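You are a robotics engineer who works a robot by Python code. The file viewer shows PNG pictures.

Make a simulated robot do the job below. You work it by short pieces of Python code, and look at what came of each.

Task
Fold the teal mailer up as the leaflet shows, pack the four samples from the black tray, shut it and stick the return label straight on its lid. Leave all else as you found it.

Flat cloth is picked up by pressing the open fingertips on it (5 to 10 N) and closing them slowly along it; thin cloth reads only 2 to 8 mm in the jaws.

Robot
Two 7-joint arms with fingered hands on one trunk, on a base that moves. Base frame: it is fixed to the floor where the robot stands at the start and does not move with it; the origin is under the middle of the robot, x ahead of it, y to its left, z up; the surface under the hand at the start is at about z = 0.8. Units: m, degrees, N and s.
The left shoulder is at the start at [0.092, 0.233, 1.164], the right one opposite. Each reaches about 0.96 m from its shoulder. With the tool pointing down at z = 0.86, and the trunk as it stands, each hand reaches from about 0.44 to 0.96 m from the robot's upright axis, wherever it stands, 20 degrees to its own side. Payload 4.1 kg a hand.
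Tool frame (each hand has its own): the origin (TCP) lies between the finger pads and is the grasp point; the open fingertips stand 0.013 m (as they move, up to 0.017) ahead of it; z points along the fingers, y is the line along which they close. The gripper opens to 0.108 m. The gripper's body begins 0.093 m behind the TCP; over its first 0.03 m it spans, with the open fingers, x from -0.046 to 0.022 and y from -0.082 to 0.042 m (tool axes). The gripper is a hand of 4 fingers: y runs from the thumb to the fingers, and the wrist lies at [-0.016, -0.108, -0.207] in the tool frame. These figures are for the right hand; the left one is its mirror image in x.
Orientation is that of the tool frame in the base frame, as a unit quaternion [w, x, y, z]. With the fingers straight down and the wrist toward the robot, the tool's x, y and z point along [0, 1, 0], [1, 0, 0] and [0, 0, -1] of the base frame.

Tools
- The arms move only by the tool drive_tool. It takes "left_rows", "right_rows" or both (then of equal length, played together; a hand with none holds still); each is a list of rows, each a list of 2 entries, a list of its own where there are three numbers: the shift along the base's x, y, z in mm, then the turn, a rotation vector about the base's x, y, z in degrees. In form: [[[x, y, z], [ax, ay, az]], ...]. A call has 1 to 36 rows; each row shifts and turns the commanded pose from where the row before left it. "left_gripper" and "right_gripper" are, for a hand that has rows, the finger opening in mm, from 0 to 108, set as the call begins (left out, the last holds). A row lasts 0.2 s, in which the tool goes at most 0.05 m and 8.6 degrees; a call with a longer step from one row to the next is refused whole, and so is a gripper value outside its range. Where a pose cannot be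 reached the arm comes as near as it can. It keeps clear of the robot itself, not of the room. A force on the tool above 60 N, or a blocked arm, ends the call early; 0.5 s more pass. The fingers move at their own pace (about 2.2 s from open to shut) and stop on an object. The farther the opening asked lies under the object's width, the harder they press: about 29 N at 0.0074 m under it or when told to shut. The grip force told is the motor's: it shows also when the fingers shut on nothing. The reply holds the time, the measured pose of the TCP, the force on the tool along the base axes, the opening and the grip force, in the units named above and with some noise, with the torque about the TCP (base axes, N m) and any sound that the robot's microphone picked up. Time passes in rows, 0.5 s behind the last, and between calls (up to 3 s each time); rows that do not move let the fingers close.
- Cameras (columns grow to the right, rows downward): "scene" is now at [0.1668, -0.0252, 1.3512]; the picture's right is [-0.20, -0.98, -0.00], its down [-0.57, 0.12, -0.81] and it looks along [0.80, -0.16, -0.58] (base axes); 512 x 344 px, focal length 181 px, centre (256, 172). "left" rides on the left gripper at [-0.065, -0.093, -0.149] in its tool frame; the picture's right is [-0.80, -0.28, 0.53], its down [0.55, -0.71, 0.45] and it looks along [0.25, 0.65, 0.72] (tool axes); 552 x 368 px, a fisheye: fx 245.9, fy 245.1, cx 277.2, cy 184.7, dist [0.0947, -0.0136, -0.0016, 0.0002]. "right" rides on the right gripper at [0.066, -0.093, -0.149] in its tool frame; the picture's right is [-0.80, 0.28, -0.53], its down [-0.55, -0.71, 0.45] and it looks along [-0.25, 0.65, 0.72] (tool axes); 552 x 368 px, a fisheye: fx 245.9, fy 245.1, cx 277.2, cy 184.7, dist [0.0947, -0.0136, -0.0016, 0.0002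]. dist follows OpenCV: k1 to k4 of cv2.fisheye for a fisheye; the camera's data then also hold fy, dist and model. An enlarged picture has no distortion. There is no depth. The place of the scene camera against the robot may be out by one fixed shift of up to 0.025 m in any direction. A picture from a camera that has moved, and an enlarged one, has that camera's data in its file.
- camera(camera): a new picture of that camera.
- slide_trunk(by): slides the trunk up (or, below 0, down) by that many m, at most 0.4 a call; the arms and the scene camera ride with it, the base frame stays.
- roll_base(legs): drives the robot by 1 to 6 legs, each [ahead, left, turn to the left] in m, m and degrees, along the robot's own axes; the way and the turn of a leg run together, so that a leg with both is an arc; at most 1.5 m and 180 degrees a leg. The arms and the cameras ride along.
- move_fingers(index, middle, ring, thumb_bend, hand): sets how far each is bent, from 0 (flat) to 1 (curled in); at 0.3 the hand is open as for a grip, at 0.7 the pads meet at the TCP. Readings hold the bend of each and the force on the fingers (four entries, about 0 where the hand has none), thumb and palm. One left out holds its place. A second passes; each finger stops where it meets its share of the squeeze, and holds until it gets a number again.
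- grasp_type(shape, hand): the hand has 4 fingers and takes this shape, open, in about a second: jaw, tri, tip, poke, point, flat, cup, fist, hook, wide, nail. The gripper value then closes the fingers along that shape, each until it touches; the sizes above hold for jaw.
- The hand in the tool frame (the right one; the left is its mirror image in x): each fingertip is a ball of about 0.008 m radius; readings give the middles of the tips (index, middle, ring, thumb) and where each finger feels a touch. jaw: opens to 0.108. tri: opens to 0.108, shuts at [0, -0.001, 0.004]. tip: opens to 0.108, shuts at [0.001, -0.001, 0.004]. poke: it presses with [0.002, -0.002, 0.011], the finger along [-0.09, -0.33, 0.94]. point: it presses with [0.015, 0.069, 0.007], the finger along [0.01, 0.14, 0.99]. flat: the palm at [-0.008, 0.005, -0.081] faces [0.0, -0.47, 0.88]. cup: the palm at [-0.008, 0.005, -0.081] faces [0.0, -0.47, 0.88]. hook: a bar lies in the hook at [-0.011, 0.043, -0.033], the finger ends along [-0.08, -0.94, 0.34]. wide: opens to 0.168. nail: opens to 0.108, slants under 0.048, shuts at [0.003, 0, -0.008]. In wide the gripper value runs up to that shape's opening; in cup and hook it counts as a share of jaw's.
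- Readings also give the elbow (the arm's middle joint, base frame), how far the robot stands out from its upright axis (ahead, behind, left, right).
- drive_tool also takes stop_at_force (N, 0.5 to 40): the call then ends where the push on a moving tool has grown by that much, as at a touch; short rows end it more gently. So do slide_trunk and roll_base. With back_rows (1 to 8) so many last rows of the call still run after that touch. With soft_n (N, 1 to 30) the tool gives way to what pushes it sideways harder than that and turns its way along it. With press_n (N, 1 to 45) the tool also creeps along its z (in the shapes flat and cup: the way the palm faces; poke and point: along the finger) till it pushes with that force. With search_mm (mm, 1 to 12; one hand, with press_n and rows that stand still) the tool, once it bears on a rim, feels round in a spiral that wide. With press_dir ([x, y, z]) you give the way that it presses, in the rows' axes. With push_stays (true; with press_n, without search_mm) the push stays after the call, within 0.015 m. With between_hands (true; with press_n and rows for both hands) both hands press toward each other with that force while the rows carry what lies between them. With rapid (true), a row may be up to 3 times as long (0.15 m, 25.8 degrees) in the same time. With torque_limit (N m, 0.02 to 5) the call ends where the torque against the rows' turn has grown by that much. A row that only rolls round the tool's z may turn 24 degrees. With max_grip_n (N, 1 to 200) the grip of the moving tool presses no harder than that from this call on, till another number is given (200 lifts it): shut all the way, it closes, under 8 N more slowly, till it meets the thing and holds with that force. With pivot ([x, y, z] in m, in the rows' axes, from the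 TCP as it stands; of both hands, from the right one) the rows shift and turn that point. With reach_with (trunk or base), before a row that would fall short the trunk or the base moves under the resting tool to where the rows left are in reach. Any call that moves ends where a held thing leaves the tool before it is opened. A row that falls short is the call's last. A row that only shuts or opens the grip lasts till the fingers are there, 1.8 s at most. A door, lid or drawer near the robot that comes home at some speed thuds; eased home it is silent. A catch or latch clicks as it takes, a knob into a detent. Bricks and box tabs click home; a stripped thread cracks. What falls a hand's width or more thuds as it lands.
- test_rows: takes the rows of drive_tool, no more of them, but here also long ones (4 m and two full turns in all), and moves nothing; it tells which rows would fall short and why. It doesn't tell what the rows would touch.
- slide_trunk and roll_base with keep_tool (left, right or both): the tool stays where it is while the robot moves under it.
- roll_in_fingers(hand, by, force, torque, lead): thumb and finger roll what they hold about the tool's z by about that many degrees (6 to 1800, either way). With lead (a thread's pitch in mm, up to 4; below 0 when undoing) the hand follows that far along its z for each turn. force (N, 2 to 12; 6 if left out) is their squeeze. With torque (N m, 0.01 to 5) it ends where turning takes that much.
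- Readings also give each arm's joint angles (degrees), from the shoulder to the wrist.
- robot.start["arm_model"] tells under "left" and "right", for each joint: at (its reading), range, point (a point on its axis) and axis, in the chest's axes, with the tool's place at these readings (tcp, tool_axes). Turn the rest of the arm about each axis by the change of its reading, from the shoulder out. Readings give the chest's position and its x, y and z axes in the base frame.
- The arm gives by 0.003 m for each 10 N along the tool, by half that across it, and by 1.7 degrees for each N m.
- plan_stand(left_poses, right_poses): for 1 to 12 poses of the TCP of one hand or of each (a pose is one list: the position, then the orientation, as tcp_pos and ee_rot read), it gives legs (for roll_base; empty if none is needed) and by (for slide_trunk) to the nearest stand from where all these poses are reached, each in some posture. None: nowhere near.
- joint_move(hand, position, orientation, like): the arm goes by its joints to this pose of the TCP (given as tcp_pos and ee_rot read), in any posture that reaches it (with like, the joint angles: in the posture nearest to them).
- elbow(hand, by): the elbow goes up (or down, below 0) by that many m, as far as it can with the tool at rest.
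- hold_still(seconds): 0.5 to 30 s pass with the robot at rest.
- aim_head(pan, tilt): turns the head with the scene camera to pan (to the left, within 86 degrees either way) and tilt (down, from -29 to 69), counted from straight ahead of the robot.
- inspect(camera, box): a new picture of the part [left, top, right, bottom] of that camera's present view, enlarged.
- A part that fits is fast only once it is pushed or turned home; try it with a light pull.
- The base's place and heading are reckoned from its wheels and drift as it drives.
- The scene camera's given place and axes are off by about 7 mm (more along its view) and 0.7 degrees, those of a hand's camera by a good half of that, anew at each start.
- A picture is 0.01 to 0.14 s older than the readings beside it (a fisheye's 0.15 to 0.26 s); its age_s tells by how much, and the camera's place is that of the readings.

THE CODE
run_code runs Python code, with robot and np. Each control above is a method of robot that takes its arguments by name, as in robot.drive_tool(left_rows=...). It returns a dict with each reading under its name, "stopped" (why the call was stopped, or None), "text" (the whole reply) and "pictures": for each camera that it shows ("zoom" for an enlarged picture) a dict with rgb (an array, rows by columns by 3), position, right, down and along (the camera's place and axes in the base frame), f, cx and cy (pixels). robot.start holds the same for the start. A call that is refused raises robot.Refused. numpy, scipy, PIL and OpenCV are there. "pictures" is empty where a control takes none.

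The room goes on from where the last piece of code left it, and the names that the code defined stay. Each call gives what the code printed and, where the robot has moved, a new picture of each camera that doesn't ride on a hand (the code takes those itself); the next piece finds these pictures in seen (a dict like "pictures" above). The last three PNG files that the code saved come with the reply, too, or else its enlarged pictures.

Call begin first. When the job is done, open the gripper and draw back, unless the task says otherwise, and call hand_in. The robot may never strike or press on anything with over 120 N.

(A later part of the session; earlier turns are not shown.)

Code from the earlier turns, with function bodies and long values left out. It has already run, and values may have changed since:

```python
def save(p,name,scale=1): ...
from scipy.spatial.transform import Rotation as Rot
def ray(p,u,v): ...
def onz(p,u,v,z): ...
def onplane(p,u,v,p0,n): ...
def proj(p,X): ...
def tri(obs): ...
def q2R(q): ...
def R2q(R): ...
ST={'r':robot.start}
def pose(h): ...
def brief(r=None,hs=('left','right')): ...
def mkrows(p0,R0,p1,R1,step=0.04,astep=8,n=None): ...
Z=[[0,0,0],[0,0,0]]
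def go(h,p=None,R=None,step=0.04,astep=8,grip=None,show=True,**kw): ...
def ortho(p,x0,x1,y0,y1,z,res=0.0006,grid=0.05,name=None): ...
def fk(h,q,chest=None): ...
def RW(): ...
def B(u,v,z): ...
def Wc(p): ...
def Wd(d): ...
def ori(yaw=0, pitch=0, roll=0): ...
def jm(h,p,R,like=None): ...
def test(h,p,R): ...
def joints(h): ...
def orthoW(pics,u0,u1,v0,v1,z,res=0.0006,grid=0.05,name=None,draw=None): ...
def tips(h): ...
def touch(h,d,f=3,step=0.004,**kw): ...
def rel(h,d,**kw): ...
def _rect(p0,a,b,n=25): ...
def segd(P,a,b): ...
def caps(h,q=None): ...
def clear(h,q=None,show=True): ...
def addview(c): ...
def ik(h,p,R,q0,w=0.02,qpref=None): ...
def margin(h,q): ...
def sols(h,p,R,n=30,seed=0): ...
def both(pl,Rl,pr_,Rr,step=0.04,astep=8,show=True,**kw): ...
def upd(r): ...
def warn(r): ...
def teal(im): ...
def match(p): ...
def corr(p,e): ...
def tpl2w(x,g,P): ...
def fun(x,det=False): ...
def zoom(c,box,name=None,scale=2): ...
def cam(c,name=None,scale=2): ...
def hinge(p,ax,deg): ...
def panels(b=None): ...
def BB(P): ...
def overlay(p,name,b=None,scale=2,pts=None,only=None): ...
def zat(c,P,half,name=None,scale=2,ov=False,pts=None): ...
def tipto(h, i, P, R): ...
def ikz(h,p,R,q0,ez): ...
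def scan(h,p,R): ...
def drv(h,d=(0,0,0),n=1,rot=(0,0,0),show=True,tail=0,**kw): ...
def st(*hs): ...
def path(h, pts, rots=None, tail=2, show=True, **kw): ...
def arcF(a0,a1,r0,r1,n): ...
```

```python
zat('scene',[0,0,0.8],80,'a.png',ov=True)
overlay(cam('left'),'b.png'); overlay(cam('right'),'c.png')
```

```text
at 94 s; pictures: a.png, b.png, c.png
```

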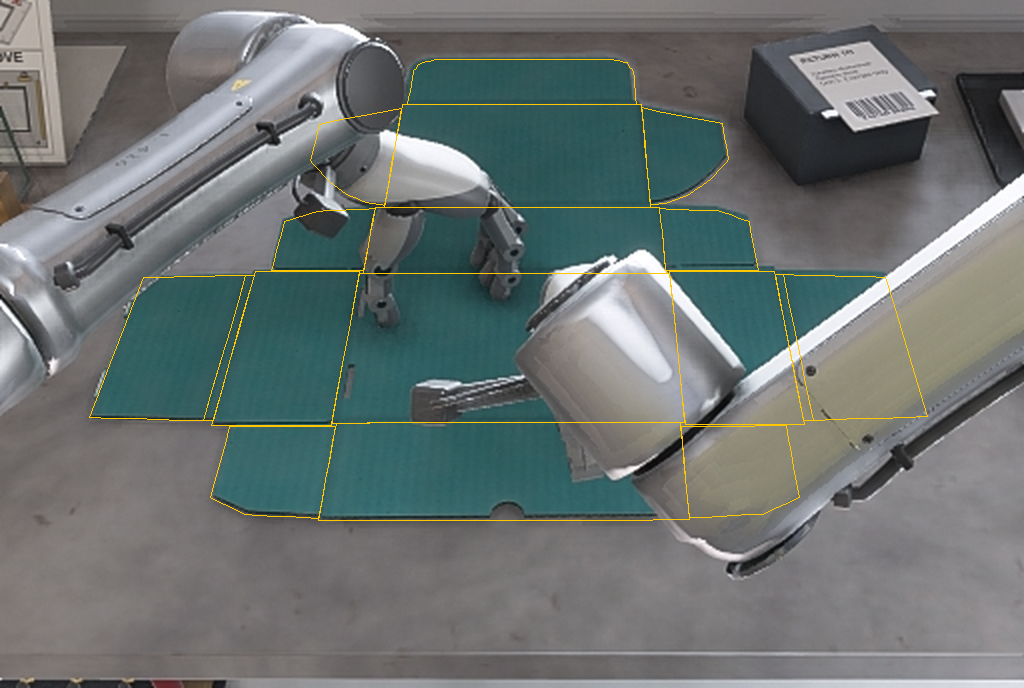

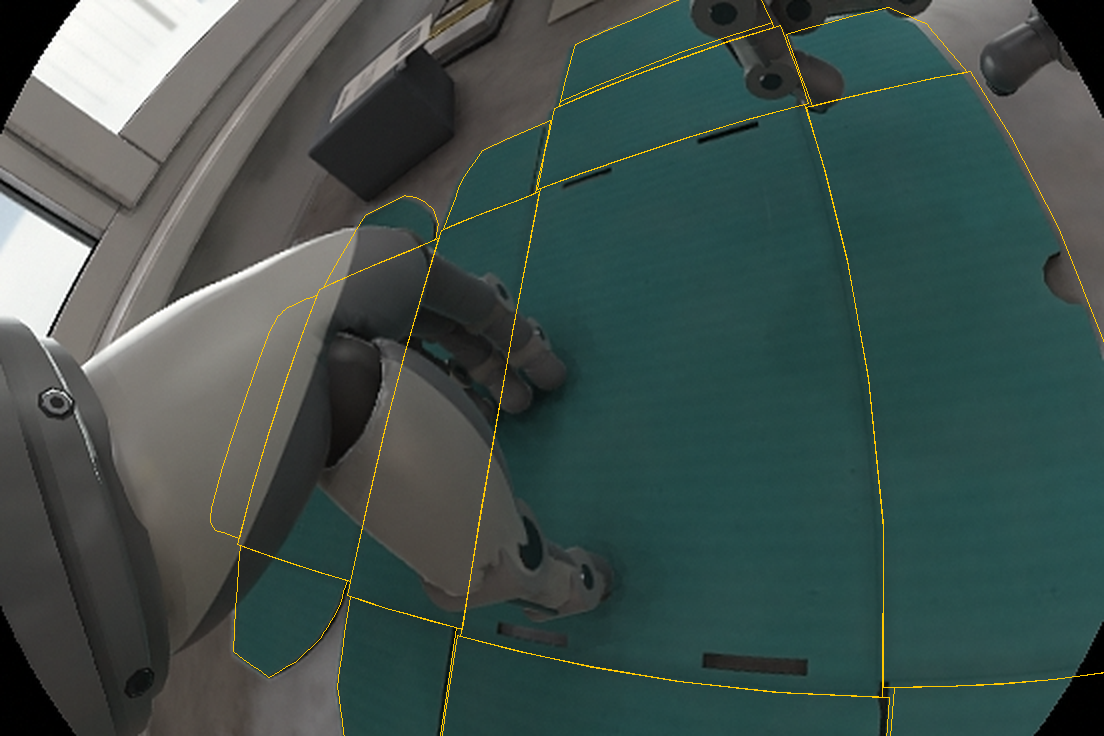

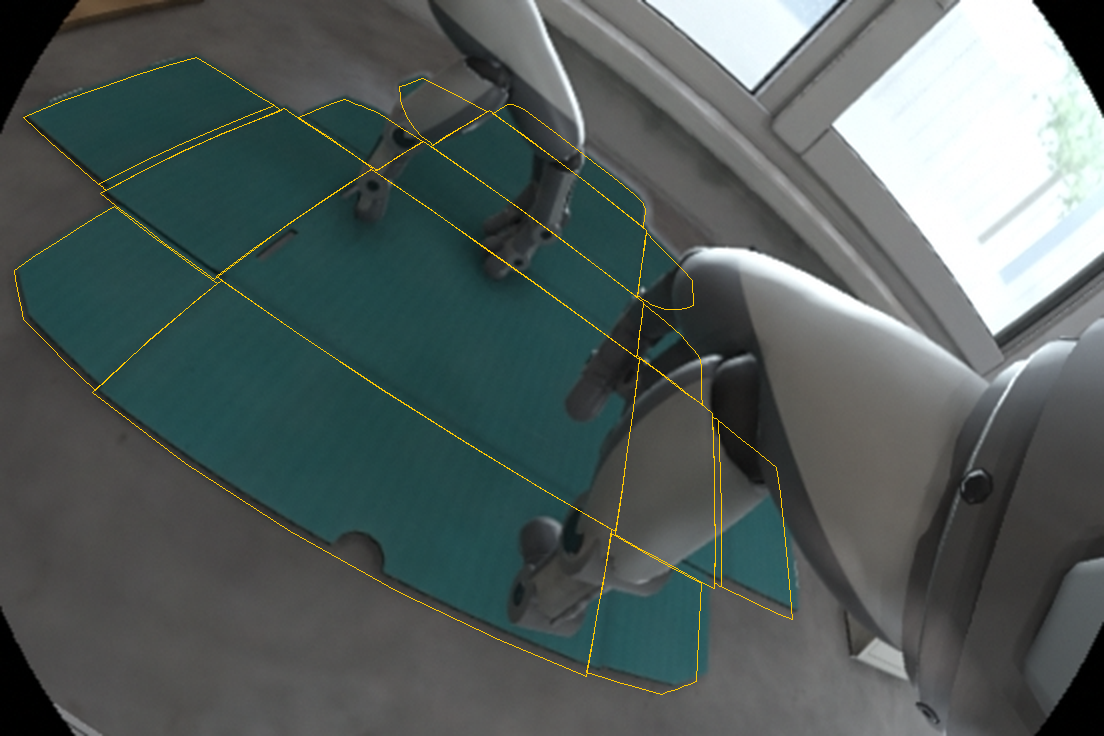

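```python
def pv(h,P): return list(map(float,BB(P)-pose(h)[0]))
t=tips('left')
drv('left',[0,0,0],3,rot=np.array([0.866,0.5,0])*-4.0,tail=2,pivot=pv('left',t[1]))
Rr=ori(0,6)
go('right',tipto('right',3,[-0.175,-0.035,0.84],Rr),Rr,show=False)
go('right',tipto('right',3,[-0.172,-0.035,0.816],Rr),Rr,show=False)
touch('right',[0,0,-0.012],2,0.002); drv('right',[0,0,-0.001],1,tail=2)
zat('left',[-0.16,-0.035,0.805],25,'a.png',1.5)
drv('right',[0.009,0,0],5,tail=2)
zat('left',[-0.16,-0.035,0.805],25,'b.png',1.5); st()
```

```text
left tcp [0.0299 0.0505 0.8161] F [ 0.  -0.1  9.1] idx [0.0434 0.0094 0.8127] thb [0.0135 0.0899 0.8123] ff [0.0, 3.7, 0.0, 0.0, 6.3, 0.0] op 0.0698 
t 98.5 stopped: stopped in row 5 (right hand): the force on the tool changed by as much as was asked; the commanded pose now lies on the row's line, as far along as the tool got
  right pos [0.4803, -0.2268, 0.8039] q [0.04, 0.749, 0.661, 0.031] F [0.5, 0.7, -0.5] open 0.046 grip 0.0
right tcp [-0.1394 -0.0318  0.8041] F [-0.7  0.8  3.9] idx [-0.1091 -0.0317  0.815 ] thb [-0.171  -0.034   0.8102] ff [0.0, 0.1, 0.0, 0.0, 2.7, 0.1] op 0.0465 
right tcp [-0.1315 -0.0327  0.8035] F [-1.7  0.3  4.2] idx [-0.1012 -0.0326  0.8142] thb [-0.1631 -0.0349  0.8098] ff [0.0, 0.1, 0.1, 0.0, 4.5, 0.0] op 0.0472 
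left tcp [0.0312 0.0506 0.8164] F [-0.3 -0.4 -0.6] idx [0.0447 0.0096 0.8127] thb [0.0143 0.0905 0.8134] ff [0.0, 0.1, 0.0, 0.0, 0.2, 0.0] op 0.0684 
right tcp [-0.1315 -0.0327  0.8035] F [-1.7  0.3  4.2] idx [-0.1012 -0.0326  0.8142] thb [-0.1631 -0.0349  0.8098] ff [0.0, 0.1, 0.1, 0.0, 4.5, 0.0] op 0.0472
at 101 s; pictures: scene, a.png, b.png
```

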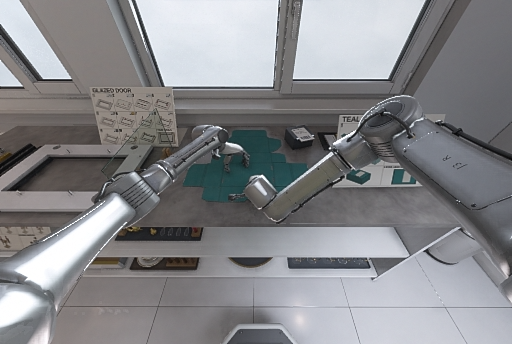

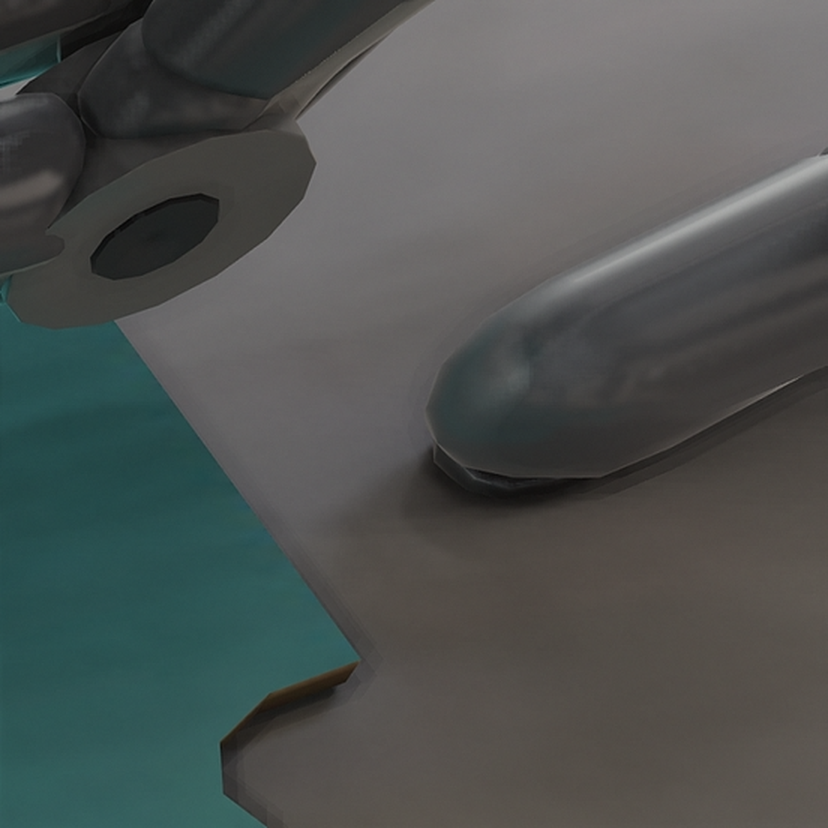

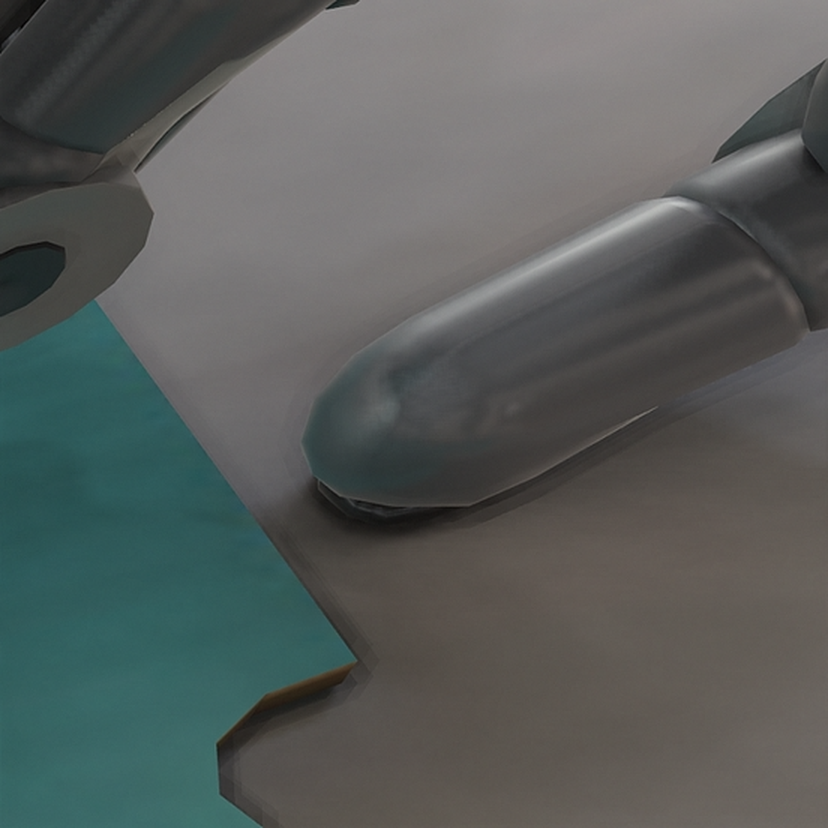

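```python
drv('left',[0,0,-0.003],2,tail=2)
drv('right',[0.004,0,0.0005],3,tail=3)
zat('left',[-0.16,-0.035,0.805],25,'a.png',1.5)
drv('right',[0.003,0,0],3,tail=3)
zat('left',[-0.16,-0.035,0.805],25,'b.png',1.5); st()
```

```text
left tcp [0.0312 0.0503 0.8153] F [-1.6 -0.9  7.6] idx [0.0456 0.0102 0.8118] thb [0.0135 0.0908 0.8114] ff [0.1, 2.2, 0.1, 0.1, 5.0, 0.0] op 0.0719 
right tcp [-0.1282 -0.0344  0.8034] F [-0.9 -0.6  0.7] idx [-0.098  -0.0343  0.8143] thb [-0.1611 -0.0363  0.8096] ff [0.0, 0.0, 0.0, 0.1, 1.7, 0.1] op 0.0477 
right tcp [-0.1251 -0.0344  0.8036] F [-3.9 -2.   2.1] idx [-0.0949 -0.0344  0.8145] thb [-0.1596 -0.0364  0.8093] ff [0.0, 0.1, 0.0, 0.0, 5.9, 0.1] op 0.0471 
left tcp [0.0304 0.0511 0.8161] F [ 0.8 -0.2  6.3] idx [0.0427 0.0101 0.8128] thb [0.0131 0.0909 0.8131] ff [0.0, 2.5, 0.0, 0.0, 3.4, 0.0] op 0.0691 
right tcp [-0.1251 -0.0344  0.8036] F [-3.9 -2.   2.1] idx [-0.0949 -0.0344  0.8145] thb [-0.1596 -0.0364  0.8093] ff [0.0, 0.1, 0.0, 0.0, 5.9, 0.1] op 0.0471
at 105 s; pictures: scene, a.png, b.png
```

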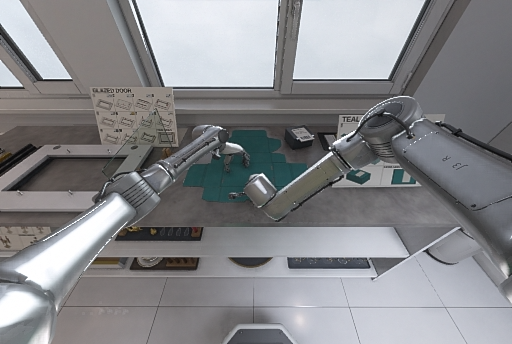

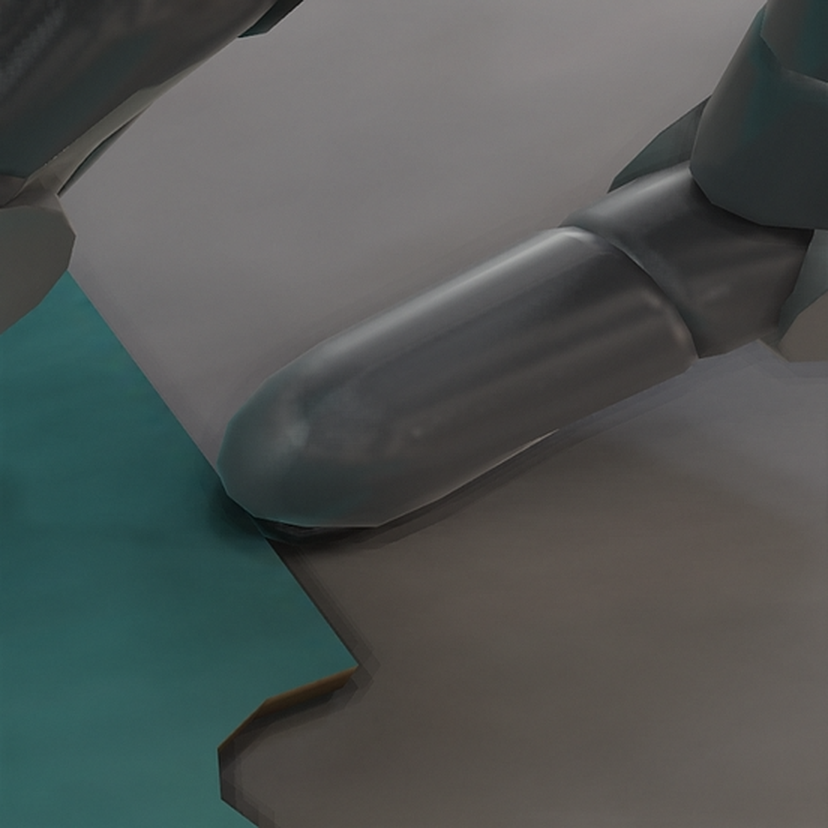

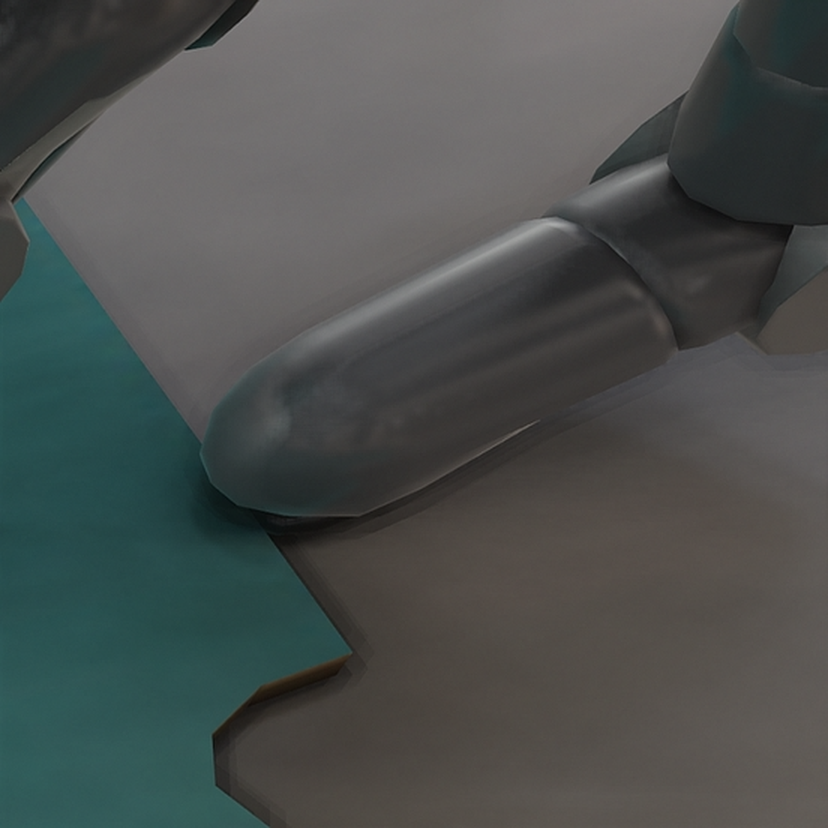

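```python
def lift_edge(h,fi,hp,axis,inward,a0,a1,da=5,ftar=4.0,follow=1.0):
    # hp hinge point, axis: rotation axis (W), inward: unit vector edge->hinge at angle 0
    a=a0; axis=np.array(axis,float)
    while a<a1-1e-6:
        d=min(da,a1-a)
        f=ST['r'][h+'_finger forces'][4 if fi==3 else fi]
        rin=Rot.from_rotvec(axis*np.radians(a+d/2)).apply(inward)
        dr=np.clip((ftar-f)*0.0004,-0.0008,0.0012)
        drv(h,rin*dr,2,rot=axis*d,tail=1,pivot=pv(h,hp),show=False); a+=d
        r=ST['r']; f=r[h+'_finger forces'][4 if fi==3 else fi]
        F=Wd(r[h+'_contact_force']); t=tips(h)[fi]
        print(round(a,1),'ff',r[h+'_finger forces'],'F',F.round(1),'tip',t.round(4),'r',round(float(np.linalg.norm(np.cross(t-hp,axis))),4))
        if f<0.25 or r['stopped']: print('lost/stopped',r['stopped']); break
    return a
a=lift_edge('right',3,np.array([-0.0735,-0.035,0.801]),[0,1,0],[1,0,0],0,25,da=4)
zat('left',[-0.14,-0.035,0.83],45,'a.png',1.5); st()
```

```text
4 ff [0.1, 0.1, 0.0, 0.1, 0.1, 0.0] F [-0.7 -0.2  0.3] tip [-0.1565 -0.0365  0.8136] r 0.084
lost/stopped None
left tcp [0.0314 0.0502 0.8142] F [ 2.2 -0.7  4.4] idx [0.0447 0.0096 0.81  ] thb [0.0143 0.0884 0.8119] ff [0.3, 0.1, 0.0, 0.1, 5.1, 0.1] op 0.0687 
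right tcp [-0.1247 -0.0344  0.8053] F [-0.7 -0.2  0.3] idx [-0.0938 -0.0342  0.8142] thb [-0.1565 -0.0365  0.8136] ff [0.1, 0.1, 0.0, 0.1, 0.1, 0.0] op 0.0468
at 107 s; pictures: scene, a.png
```

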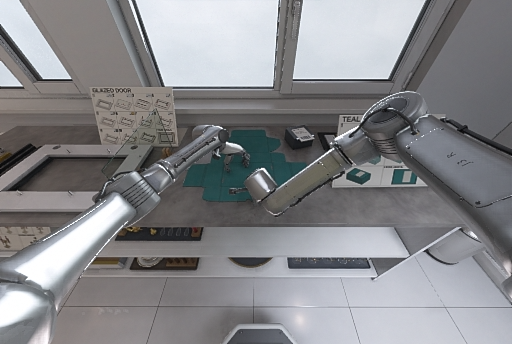

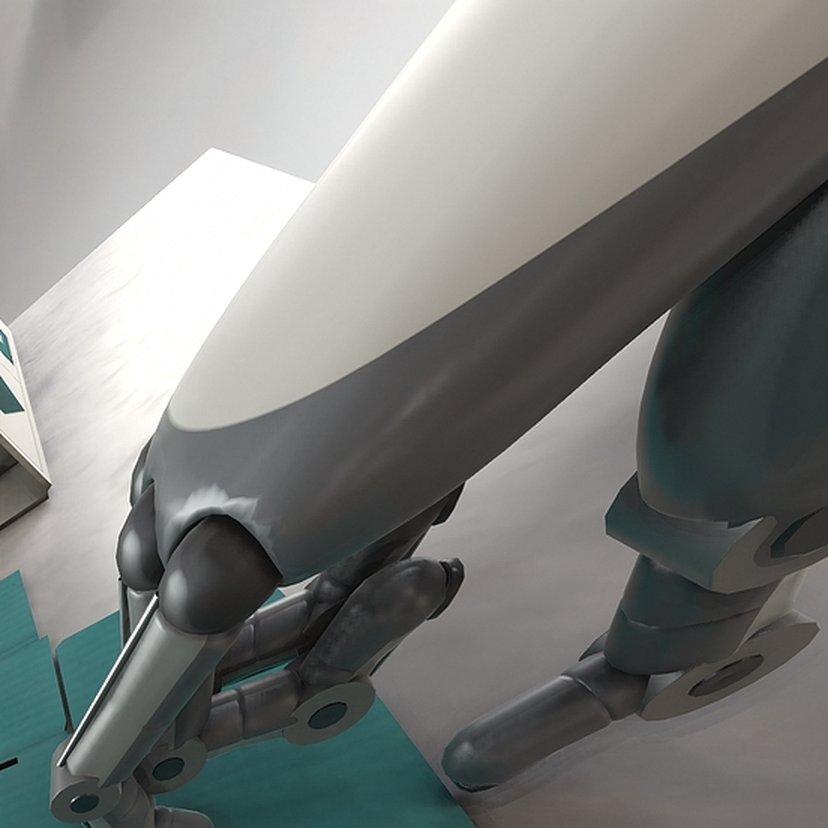

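```python
drv('right',[-0.015,0,0.02],3)
r=upd(robot.move_fingers(index=0.93,hand='right')); print(r['right_fingertips'],r['right_bend'])
Rr=ori(0,-18)
go('right',tipto('right',3,[-0.17,-0.04,0.83],Rr),Rr,show=False); st(); joints('right')
zat('left',[-0.16,-0.035,0.83],60,'a.png',1.5)
```

```text
right tcp [-0.1403 -0.0363  0.8255] F [ 0.  -0.1 -0.2] idx [-0.1094 -0.0363  0.8344] thb [-0.1721 -0.0384  0.8338] ff [0.0, 0.1, 0.0, 0.0, 0.1, 0.1] op 0.0468 
[[0.0052, -0.0104, -0.0297], [-0.0095, -0.0041, -0.0516], [-0.0268, -0.0082, -0.0602], [-0.0014, -0.0315, -0.0089]] [0.84, 0.93, 0.95, 0.25]
left tcp [0.032  0.0497 0.8163] F [ 1.6 -1.3  5.6] idx [0.0452 0.0086 0.8126] thb [0.015  0.0896 0.8127] ff [0.1, 0.0, 0.0, 0.1, 5.4, 0.1] op 0.0703 
right tcp [-0.1421 -0.0385  0.8117] F [0.7 0.3 0.1] idx [-0.1411 -0.0341  0.8635] thb [-0.1688 -0.0403  0.8299] ff [0.0, 0.1, 0.0, 0.0, 0.0, 0.1] op 0.0286 
   right q [89.5, 24.1, -116.6, 96.1, 60.7, -49.8, 108.1] elbow [-0.272 -0.309  1.254] wrist [-0.184 -0.052  1.045]
at 110 s; pictures: scene, a.png
```

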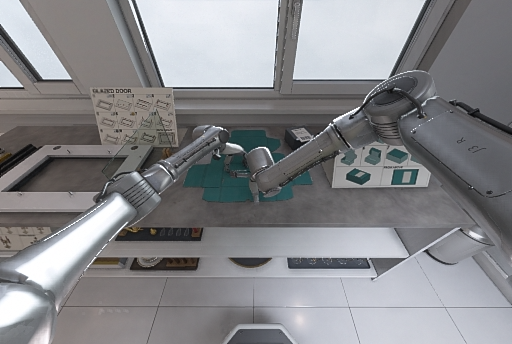

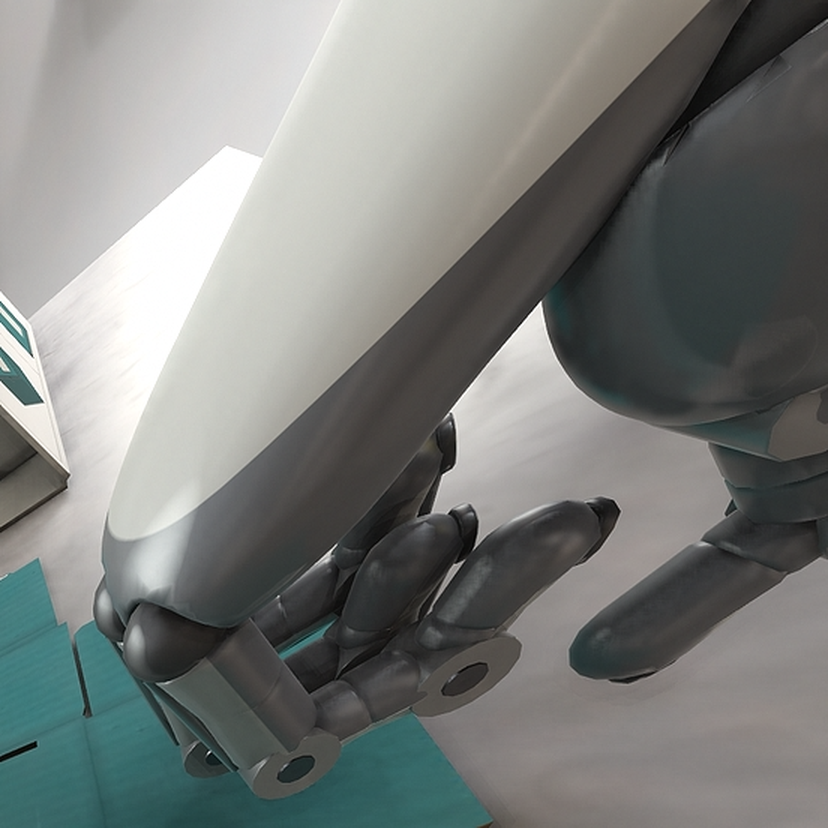

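```python
Rr=ori(0,-12)
go('right',tipto('right',3,[-0.167,-0.04,0.817],Rr),Rr,show=False)
for i in range(8):
    drv('right',[0,0,-0.0012],1,tail=1)
    if max(ST['r']['right_finger forces'])>2.0: break
zat('left',[-0.16,-0.04,0.805],25,'a.png',1.5)
for i in range(8):
    drv('right',[0.002,0,0],1,tail=2)
    if ST['r']['right_finger forces'][4]>6: break
zat('left',[-0.16,-0.04,0.805],25,'b.png',1.5); st()
```

```text
right tcp [-0.1377 -0.0368  0.8013] F [ 0.2  0.  -0.4] idx [-0.1424 -0.0328  0.853 ] thb [-0.1662 -0.039   0.8164] ff [0.0, 0.0, 0.0, 0.0, 0.0, 0.0] op 0.0286 
right tcp [-0.1387 -0.0369  0.7998] F [0.3 0.4 0.2] idx [-0.1434 -0.0329  0.8515] thb [-0.1672 -0.0391  0.8149] ff [0.0, 0.1, 0.1, 0.1, 0.0, 0.0] op 0.0286 
right tcp [-0.1399 -0.0357  0.7996] F [0.3 0.  0.2] idx [-0.1445 -0.0317  0.8513] thb [-0.1684 -0.0378  0.8147] ff [0.0, 0.0, 0.0, 0.0, 0.0, 0.0] op 0.0286 
right tcp [-0.1389 -0.0372  0.7971] F [-0.9 -0.9 -0.3] idx [-0.1435 -0.0331  0.8488] thb [-0.1674 -0.0393  0.8122] ff [0.0, 0.0, 0.1, 0.0, 0.1, 0.0] op 0.0286 
right tcp [-0.1399 -0.0361  0.7968] F [ 0.3  0.4 -0.3] idx [-0.1446 -0.0321  0.8485] thb [-0.1684 -0.0383  0.8119] ff [0.1, 0.0, 0.0, 0.1, 0.0, 0.0] op 0.0286 
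right tcp [-0.1401 -0.037   0.7949] F [-0.4 -0.9  0.2] idx [-0.1448 -0.033   0.8466] thb [-0.1694 -0.039   0.8101] ff [0.1, 0.0, 0.1, 0.0, 0.0, 0.1] op 0.0286 
right tcp [-0.1387 -0.0366  0.7947] F [ 0.4 -1.2  4.3] idx [-0.1433 -0.0327  0.8464] thb [-0.168  -0.0386  0.81  ] ff [0.0, 0.0, 0.1, 0.0, 3.0, 0.1] op 0.0286 
right tcp [-0.1369 -0.0368  0.7944] F [-0.2  0.2  1.7] idx [-0.1415 -0.0329  0.8461] thb [-0.1662 -0.0388  0.8097] ff [0.0, 0.0, 0.0, 0.0, 2.3, 0.1] op 0.0286 
right tcp [-0.1359 -0.0374  0.7939] F [-0.6 -0.4  2.2] idx [-0.1405 -0.0334  0.8456] thb [-0.1664 -0.039   0.8093] ff [0.0, 0.1, 0.1, 0.0, 2.5, 0.0] op 0.0287 
right tcp [-0.1337 -0.0367  0.7937] F [ 0.3 -0.7  2.8] idx [-0.1383 -0.0327  0.8454] thb [-0.1642 -0.0383  0.8091] ff [0.0, 0.0, 0.0, 0.1, 2.2, 0.0] op 0.0287 
right tcp [-0.1325 -0.0375  0.7948] F [-1.7 -0.   2.4] idx [-0.1371 -0.0335  0.8465] thb [-0.163  -0.039   0.8102] ff [0.0, 0.1, 0.0, 0.0, 2.2, 0.1] op 0.0287 
right tcp [-0.1298 -0.0367  0.7934] F [-1.3 -0.3  1.5] idx [-0.1343 -0.0327  0.8451] thb [-0.1602 -0.0383  0.8088] ff [0.0, 0.1, 0.1, 0.0, 2.3, 0.1] op 0.0287 
right tcp [-0.1276 -0.0374  0.7953] F [-1.2  1.4  2.3] idx [-0.1321 -0.0335  0.847 ] thb [-0.158  -0.039   0.8107] ff [0.0, 0.0, 0.0, 0.1, 2.7, 0.0] op 0.0286 
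right tcp [-0.1255 -0.0365  0.7935] F [-1.8 -0.7  2.1] idx [-0.13   -0.0325  0.8452] thb [-0.1559 -0.0381  0.8089] ff [0.0, 0.0, 0.0, 0.0, 2.6, 0.1] op 0.0287 
right tcp [-0.1245 -0.0376  0.795 ] F [-0.8 -1.   2. ] idx [-0.1291 -0.0336  0.8467] thb [-0.155  -0.0391  0.8104] ff [0.0, 0.0, 0.0, 0.1, 2.8, 0.0] op 0.0288 
left tcp [0.031  0.0506 0.8154] F [-0.  -0.4  6. ] idx [0.0445 0.0084 0.8122] thb [0.0129 0.0924 0.8123] ff [0.1, 1.5, 0.0, 0.1, 4.5, 0.0] op 0.0743 
right tcp [-0.1245 -0.0376  0.795 ] F [-0.8 -1.   2. ] idx [-0.1291 -0.0336  0.8467] thb [-0.155  -0.0391  0.8104] ff [0.0, 0.0, 0.0, 0.1, 2.8, 0.0] op 0.0288
at 123 s; pictures: scene, a.png, b.png
```

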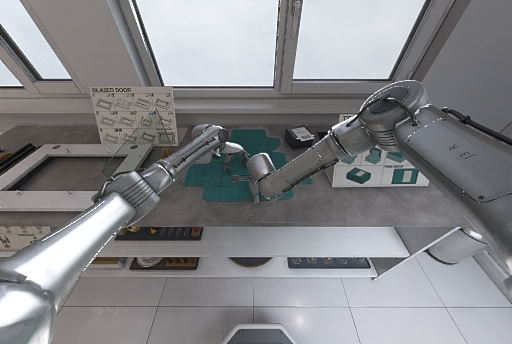

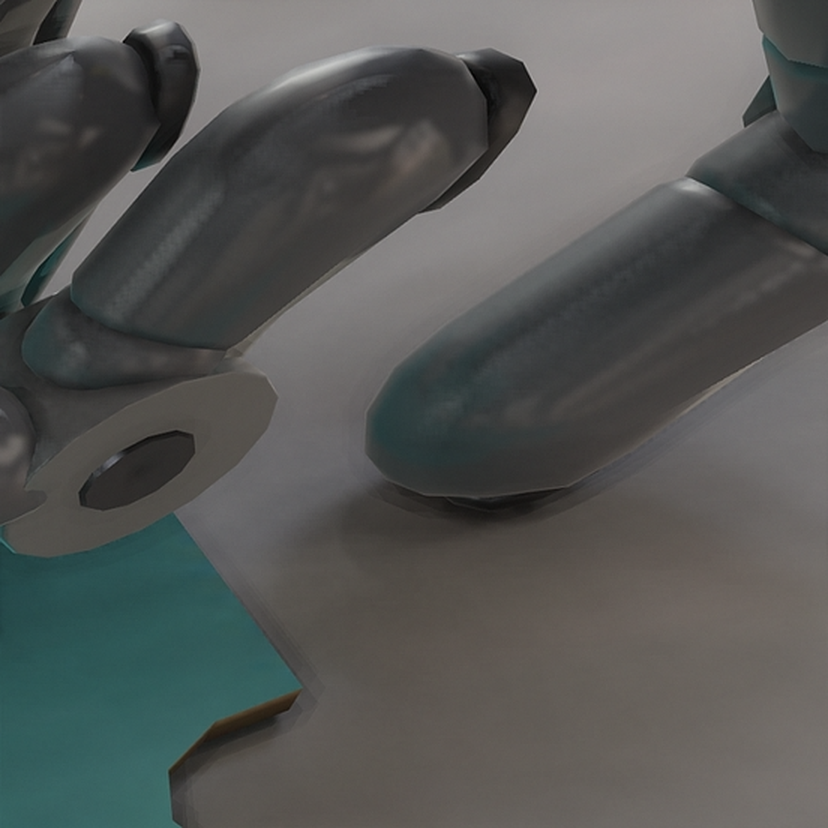

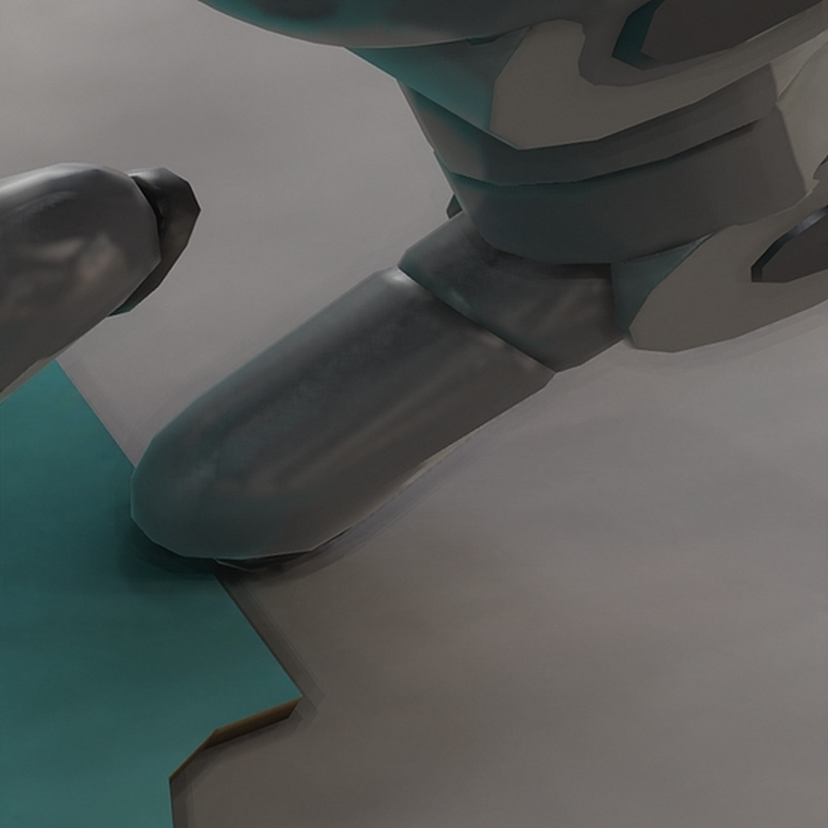

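```python
for i in range(4):
    drv('right',[0.0015,0,0],1,tail=2)
    if ST['r']['right_finger forces'][4]>5: break
zat('left',[-0.155,-0.04,0.805],25,'a.png',1.5)
drv('right',[0.0005,0,0.007],4,tail=2)
zat('left',[-0.155,-0.04,0.805],25,'b.png',1.5); st()
```

```text
right tcp [-0.1235 -0.0366  0.7936] F [-1.3  0.2  1.9] idx [-0.1281 -0.0327  0.8453] thb [-0.1545 -0.0387  0.8094] ff [0.0, 0.0, 0.1, 0.0, 3.1, 0.1] op 0.0293 
right tcp [-0.1215 -0.0368  0.7948] F [-2.9  0.2  2.8] idx [-0.1261 -0.0327  0.8465] thb [-0.1525 -0.0388  0.8106] ff [0.0, 0.0, 0.0, 0.1, 3.3, 0.0] op 0.0296 
right tcp [-0.1208 -0.0363  0.7949] F [-2.8 -0.9  3.5] idx [-0.1254 -0.0322  0.8466] thb [-0.1532 -0.0382  0.8102] ff [0.1, 0.0, 0.0, 0.0, 4.0, 0.0] op 0.03 
right tcp [-0.1186 -0.0391  0.7951] F [-4.  -1.3  3.1] idx [-0.123  -0.0352  0.8468] thb [-0.1516 -0.0419  0.8123] ff [0.1, 0.0, 0.0, 0.0, 5.5, 0.0] op 0.0306 
right tcp [-0.1174 -0.0378  0.8004] F [ 0.1 -0.2 -0.1] idx [-0.1221 -0.0339  0.8521] thb [-0.1471 -0.0406  0.8159] ff [0.0, 0.1, 0.1, 0.0, 0.0, 0.0] op 0.0287 
left tcp [0.0315 0.0518 0.8158] F [0.2 0.  5.6] idx [0.0451 0.0096 0.8126] thb [0.0141 0.0925 0.8144] ff [0.1, 3.0, 0.0, 0.0, 2.2, 0.0] op 0.0682 
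right tcp [-0.1174 -0.0378  0.8004] F [ 0.1 -0.2 -0.1] idx [-0.1221 -0.0339  0.8521] thb [-0.1471 -0.0406  0.8159] ff [0.0, 0.1, 0.1, 0.0, 0.0, 0.0] op 0.0287
at 128 s; pictures: scene, a.png, b.png
```

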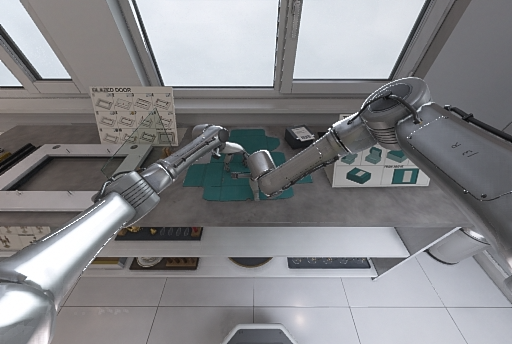

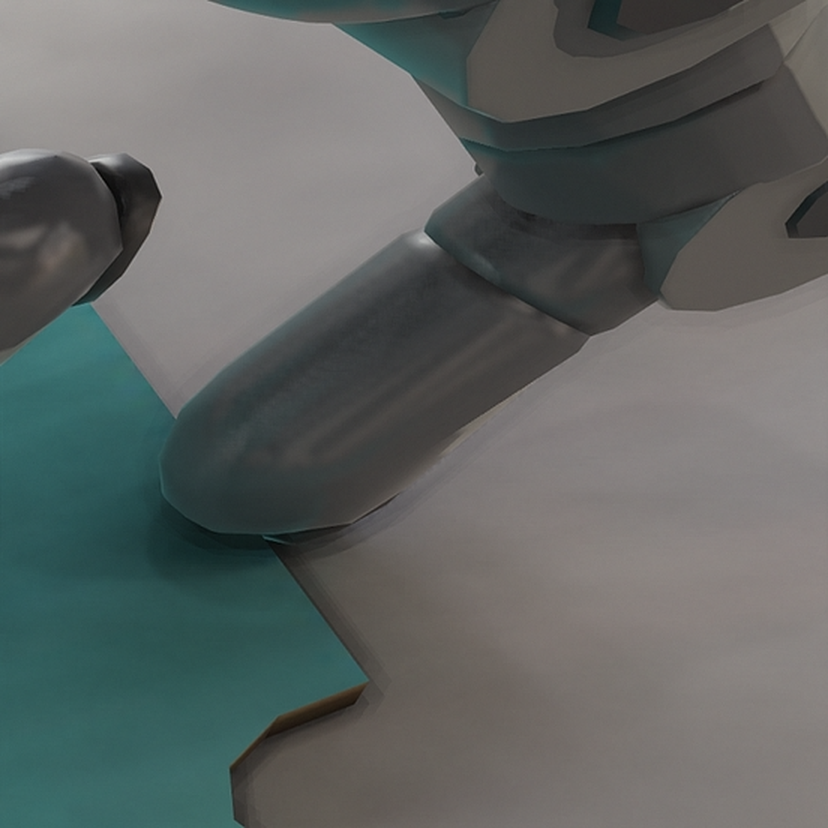

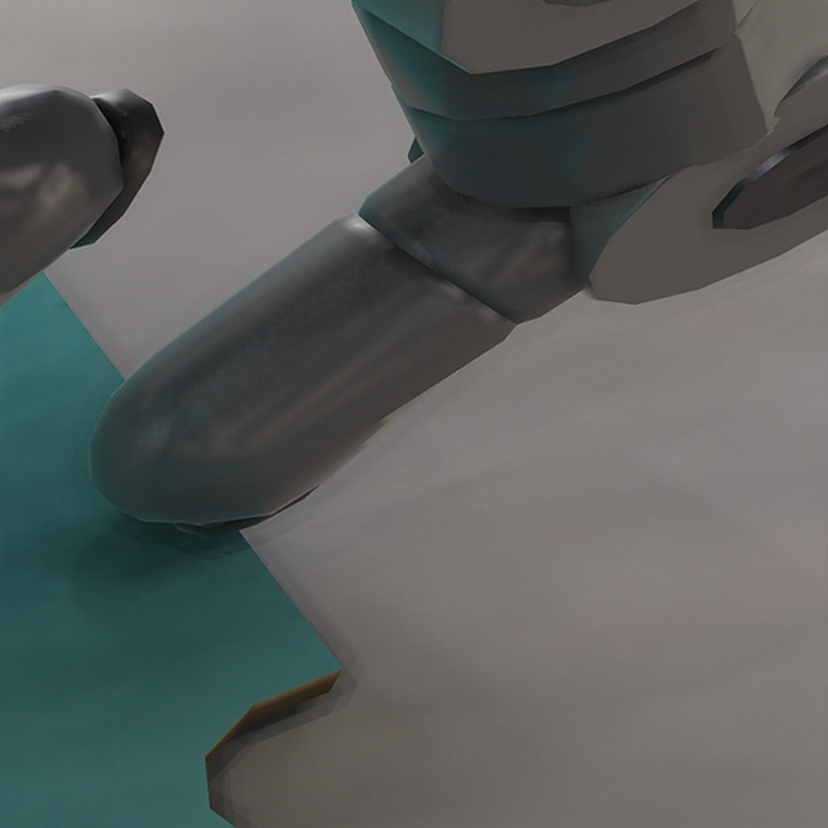

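```python
drv('right',[-0.01,0,0.04],3)
go('right',B(-0.15,-0.2,0.98),ori(10),show=False); clear('right')
upd(robot.grasp_type(shape='jaw',hand='right'))
drv('left',[-0.06,0,0],10,tail=2); clear('left')
pz=zoom('scene',[170,120,340,234])
orthoW([pz],-0.3,0.4,-0.32,0.32,0.801,res=0.0007,name='a.png')
```

```text
right tcp [-0.1273 -0.0361  0.8405] F [-0.1  0.6  0.5] idx [-0.132  -0.0321  0.8922] thb [-0.157  -0.0389  0.8559] ff [0.1, 0.0, 0.0, 0.0, 0.0, 0.1] op 0.0287 
   clear right {'leaflet': (0.191, 'hand')}
left tcp [-0.0288  0.0492  0.8137] F [2.  0.5 6.1] idx [-0.0146  0.0072  0.8094] thb [-0.0462  0.0906  0.8107] ff [0.0, 2.0, 0.1, 0.0, 4.2, 0.0] op 0.0705 
   clear left {'glass': (0.091, 'fore')}
at 135 s; pictures: scene, a.png
```

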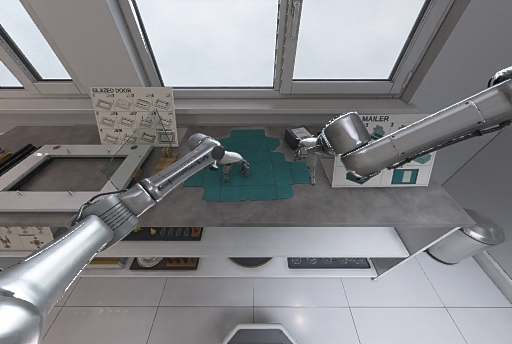

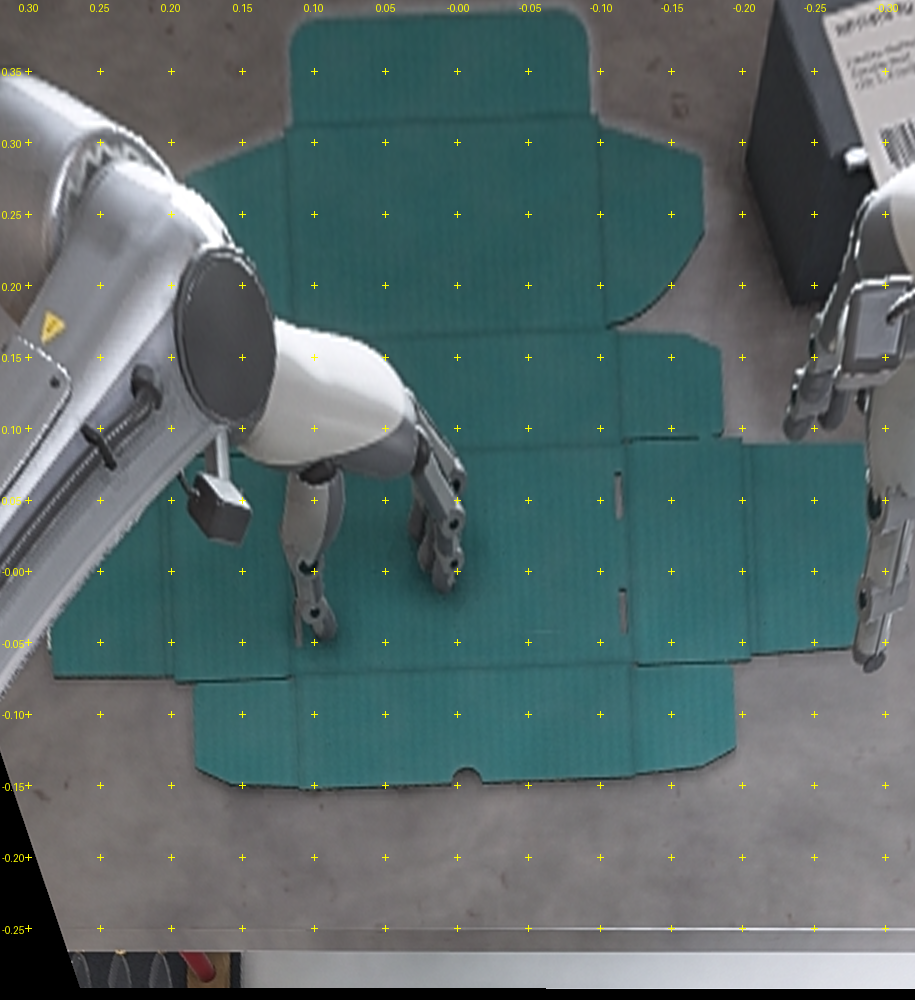

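```python
drv('left',[0,0,0.04],2)
upd(robot.grasp_type(shape='wide',hand='left'))
r=upd(robot.drive_tool(left_rows=[Z]*4,left_gripper=150)); print(r['left_fingertips'],r['left_bend'])
go('left',B(0.02,0.01,0.84),ori(-80),show=False); clear('left'); joints('left'); print(tips('left').round(4))
zat('right',[0.02,0.01,0.85],80,'a.png',1.5)
```

```text
left tcp [-0.0292  0.0507  0.8529] F [ 0.5 -0.1 -0.4] idx [-0.0149  0.0087  0.8486] thb [-0.0457  0.0909  0.8496] ff [0.1, 0.0, 0.0, 0.0, 0.0, 0.0] op 0.0698 
[[-0.0082, 0.0818, -0.0111], [0.0102, 0.0831, -0.0103], [0.0266, 0.0845, -0.0136], [0.0098, -0.0826, -0.0114]] [0.19, 0.19, 0.17, 0.0]
   clear left {'glass': (0.136, 'fore')}
   left q [61.9, 19.2, -42.8, 48.8, 82.6, -67.4, -54.9] elbow [-0.312  0.221  1.096] wrist [0.015 0.122 1.05 ]
[[ 0.0264 -0.0714  0.852 ]
 [ 0.0447 -0.0694  0.8512]
 [ 0.0611 -0.0679  0.8545]
 [ 0.0152  0.0936  0.8523]]
at 141 s; pictures: scene, a.png
```

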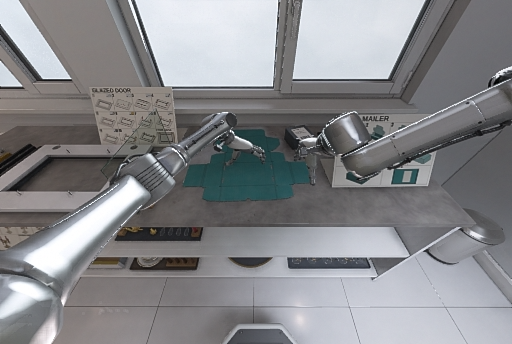

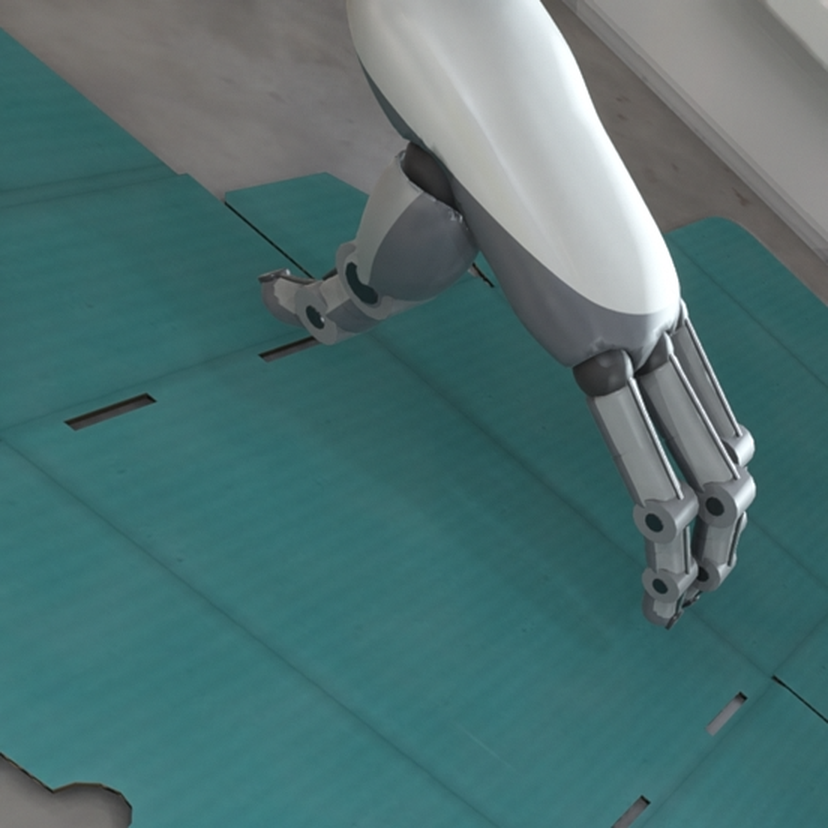

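```python
def press(h,d,f,step=0.001,maxn=25,show=True):
    d=np.array(d,float); d/=np.linalg.norm(d)
    for i in range(maxn):
        r=drv(h,d*step,1,tail=1,show=False)
        if sum(r[h+'_finger forces'])>=f or r['stopped']: break
    if show: st(h)
    return r
r=upd(robot.drive_tool(left_rows=[Z]*3,left_gripper=168)); print(tips('left').round(4))
t=tips('left'); drv('left',[0,0,0.814-t[:,2].min()],3,tail=1)
press('left',[0,0,-1],4)
drv('left',[-0.05,0,0],10,tail=2); clear('left')
pz=zoom('scene',[170,120,340,234])
orthoW([pz],-0.3,0.4,-0.32,0.32,0.801,res=0.0009,name='a.png')
```

```text
[[ 0.0283 -0.0797  0.8608]
 [ 0.0449 -0.0778  0.8587]
 [ 0.0619 -0.0749  0.8635]
 [ 0.0136  0.1019  0.8572]]
left tcp [0.0189 0.0099 0.7991] F [ 0.5 -0.2  0.5] idx [ 0.0269 -0.0819  0.8174] thb [0.013  0.1005 0.8166] ff [0.1, 0.0, 0.0, 0.0, 0.0, 0.0] op 0.1677 
left tcp [0.0195 0.0105 0.7921] F [-1.1  1.   4.5] idx [ 0.0282 -0.0815  0.8114] thb [0.0146 0.102  0.8096] ff [0.0, 0.7, 0.1, 0.1, 3.5, 0.1] op 0.168 
left tcp [-0.0323  0.011   0.7921] F [0.2 0.1 2.4] idx [-0.024  -0.0811  0.8113] thb [-0.0369  0.1024  0.8097] ff [0.0, 0.5, 0.0, 0.0, 2.9, 0.0] op 0.168 
   clear left {'glass': (0.117, 'fore')}
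at 151 s; pictures: scene, a.png
```

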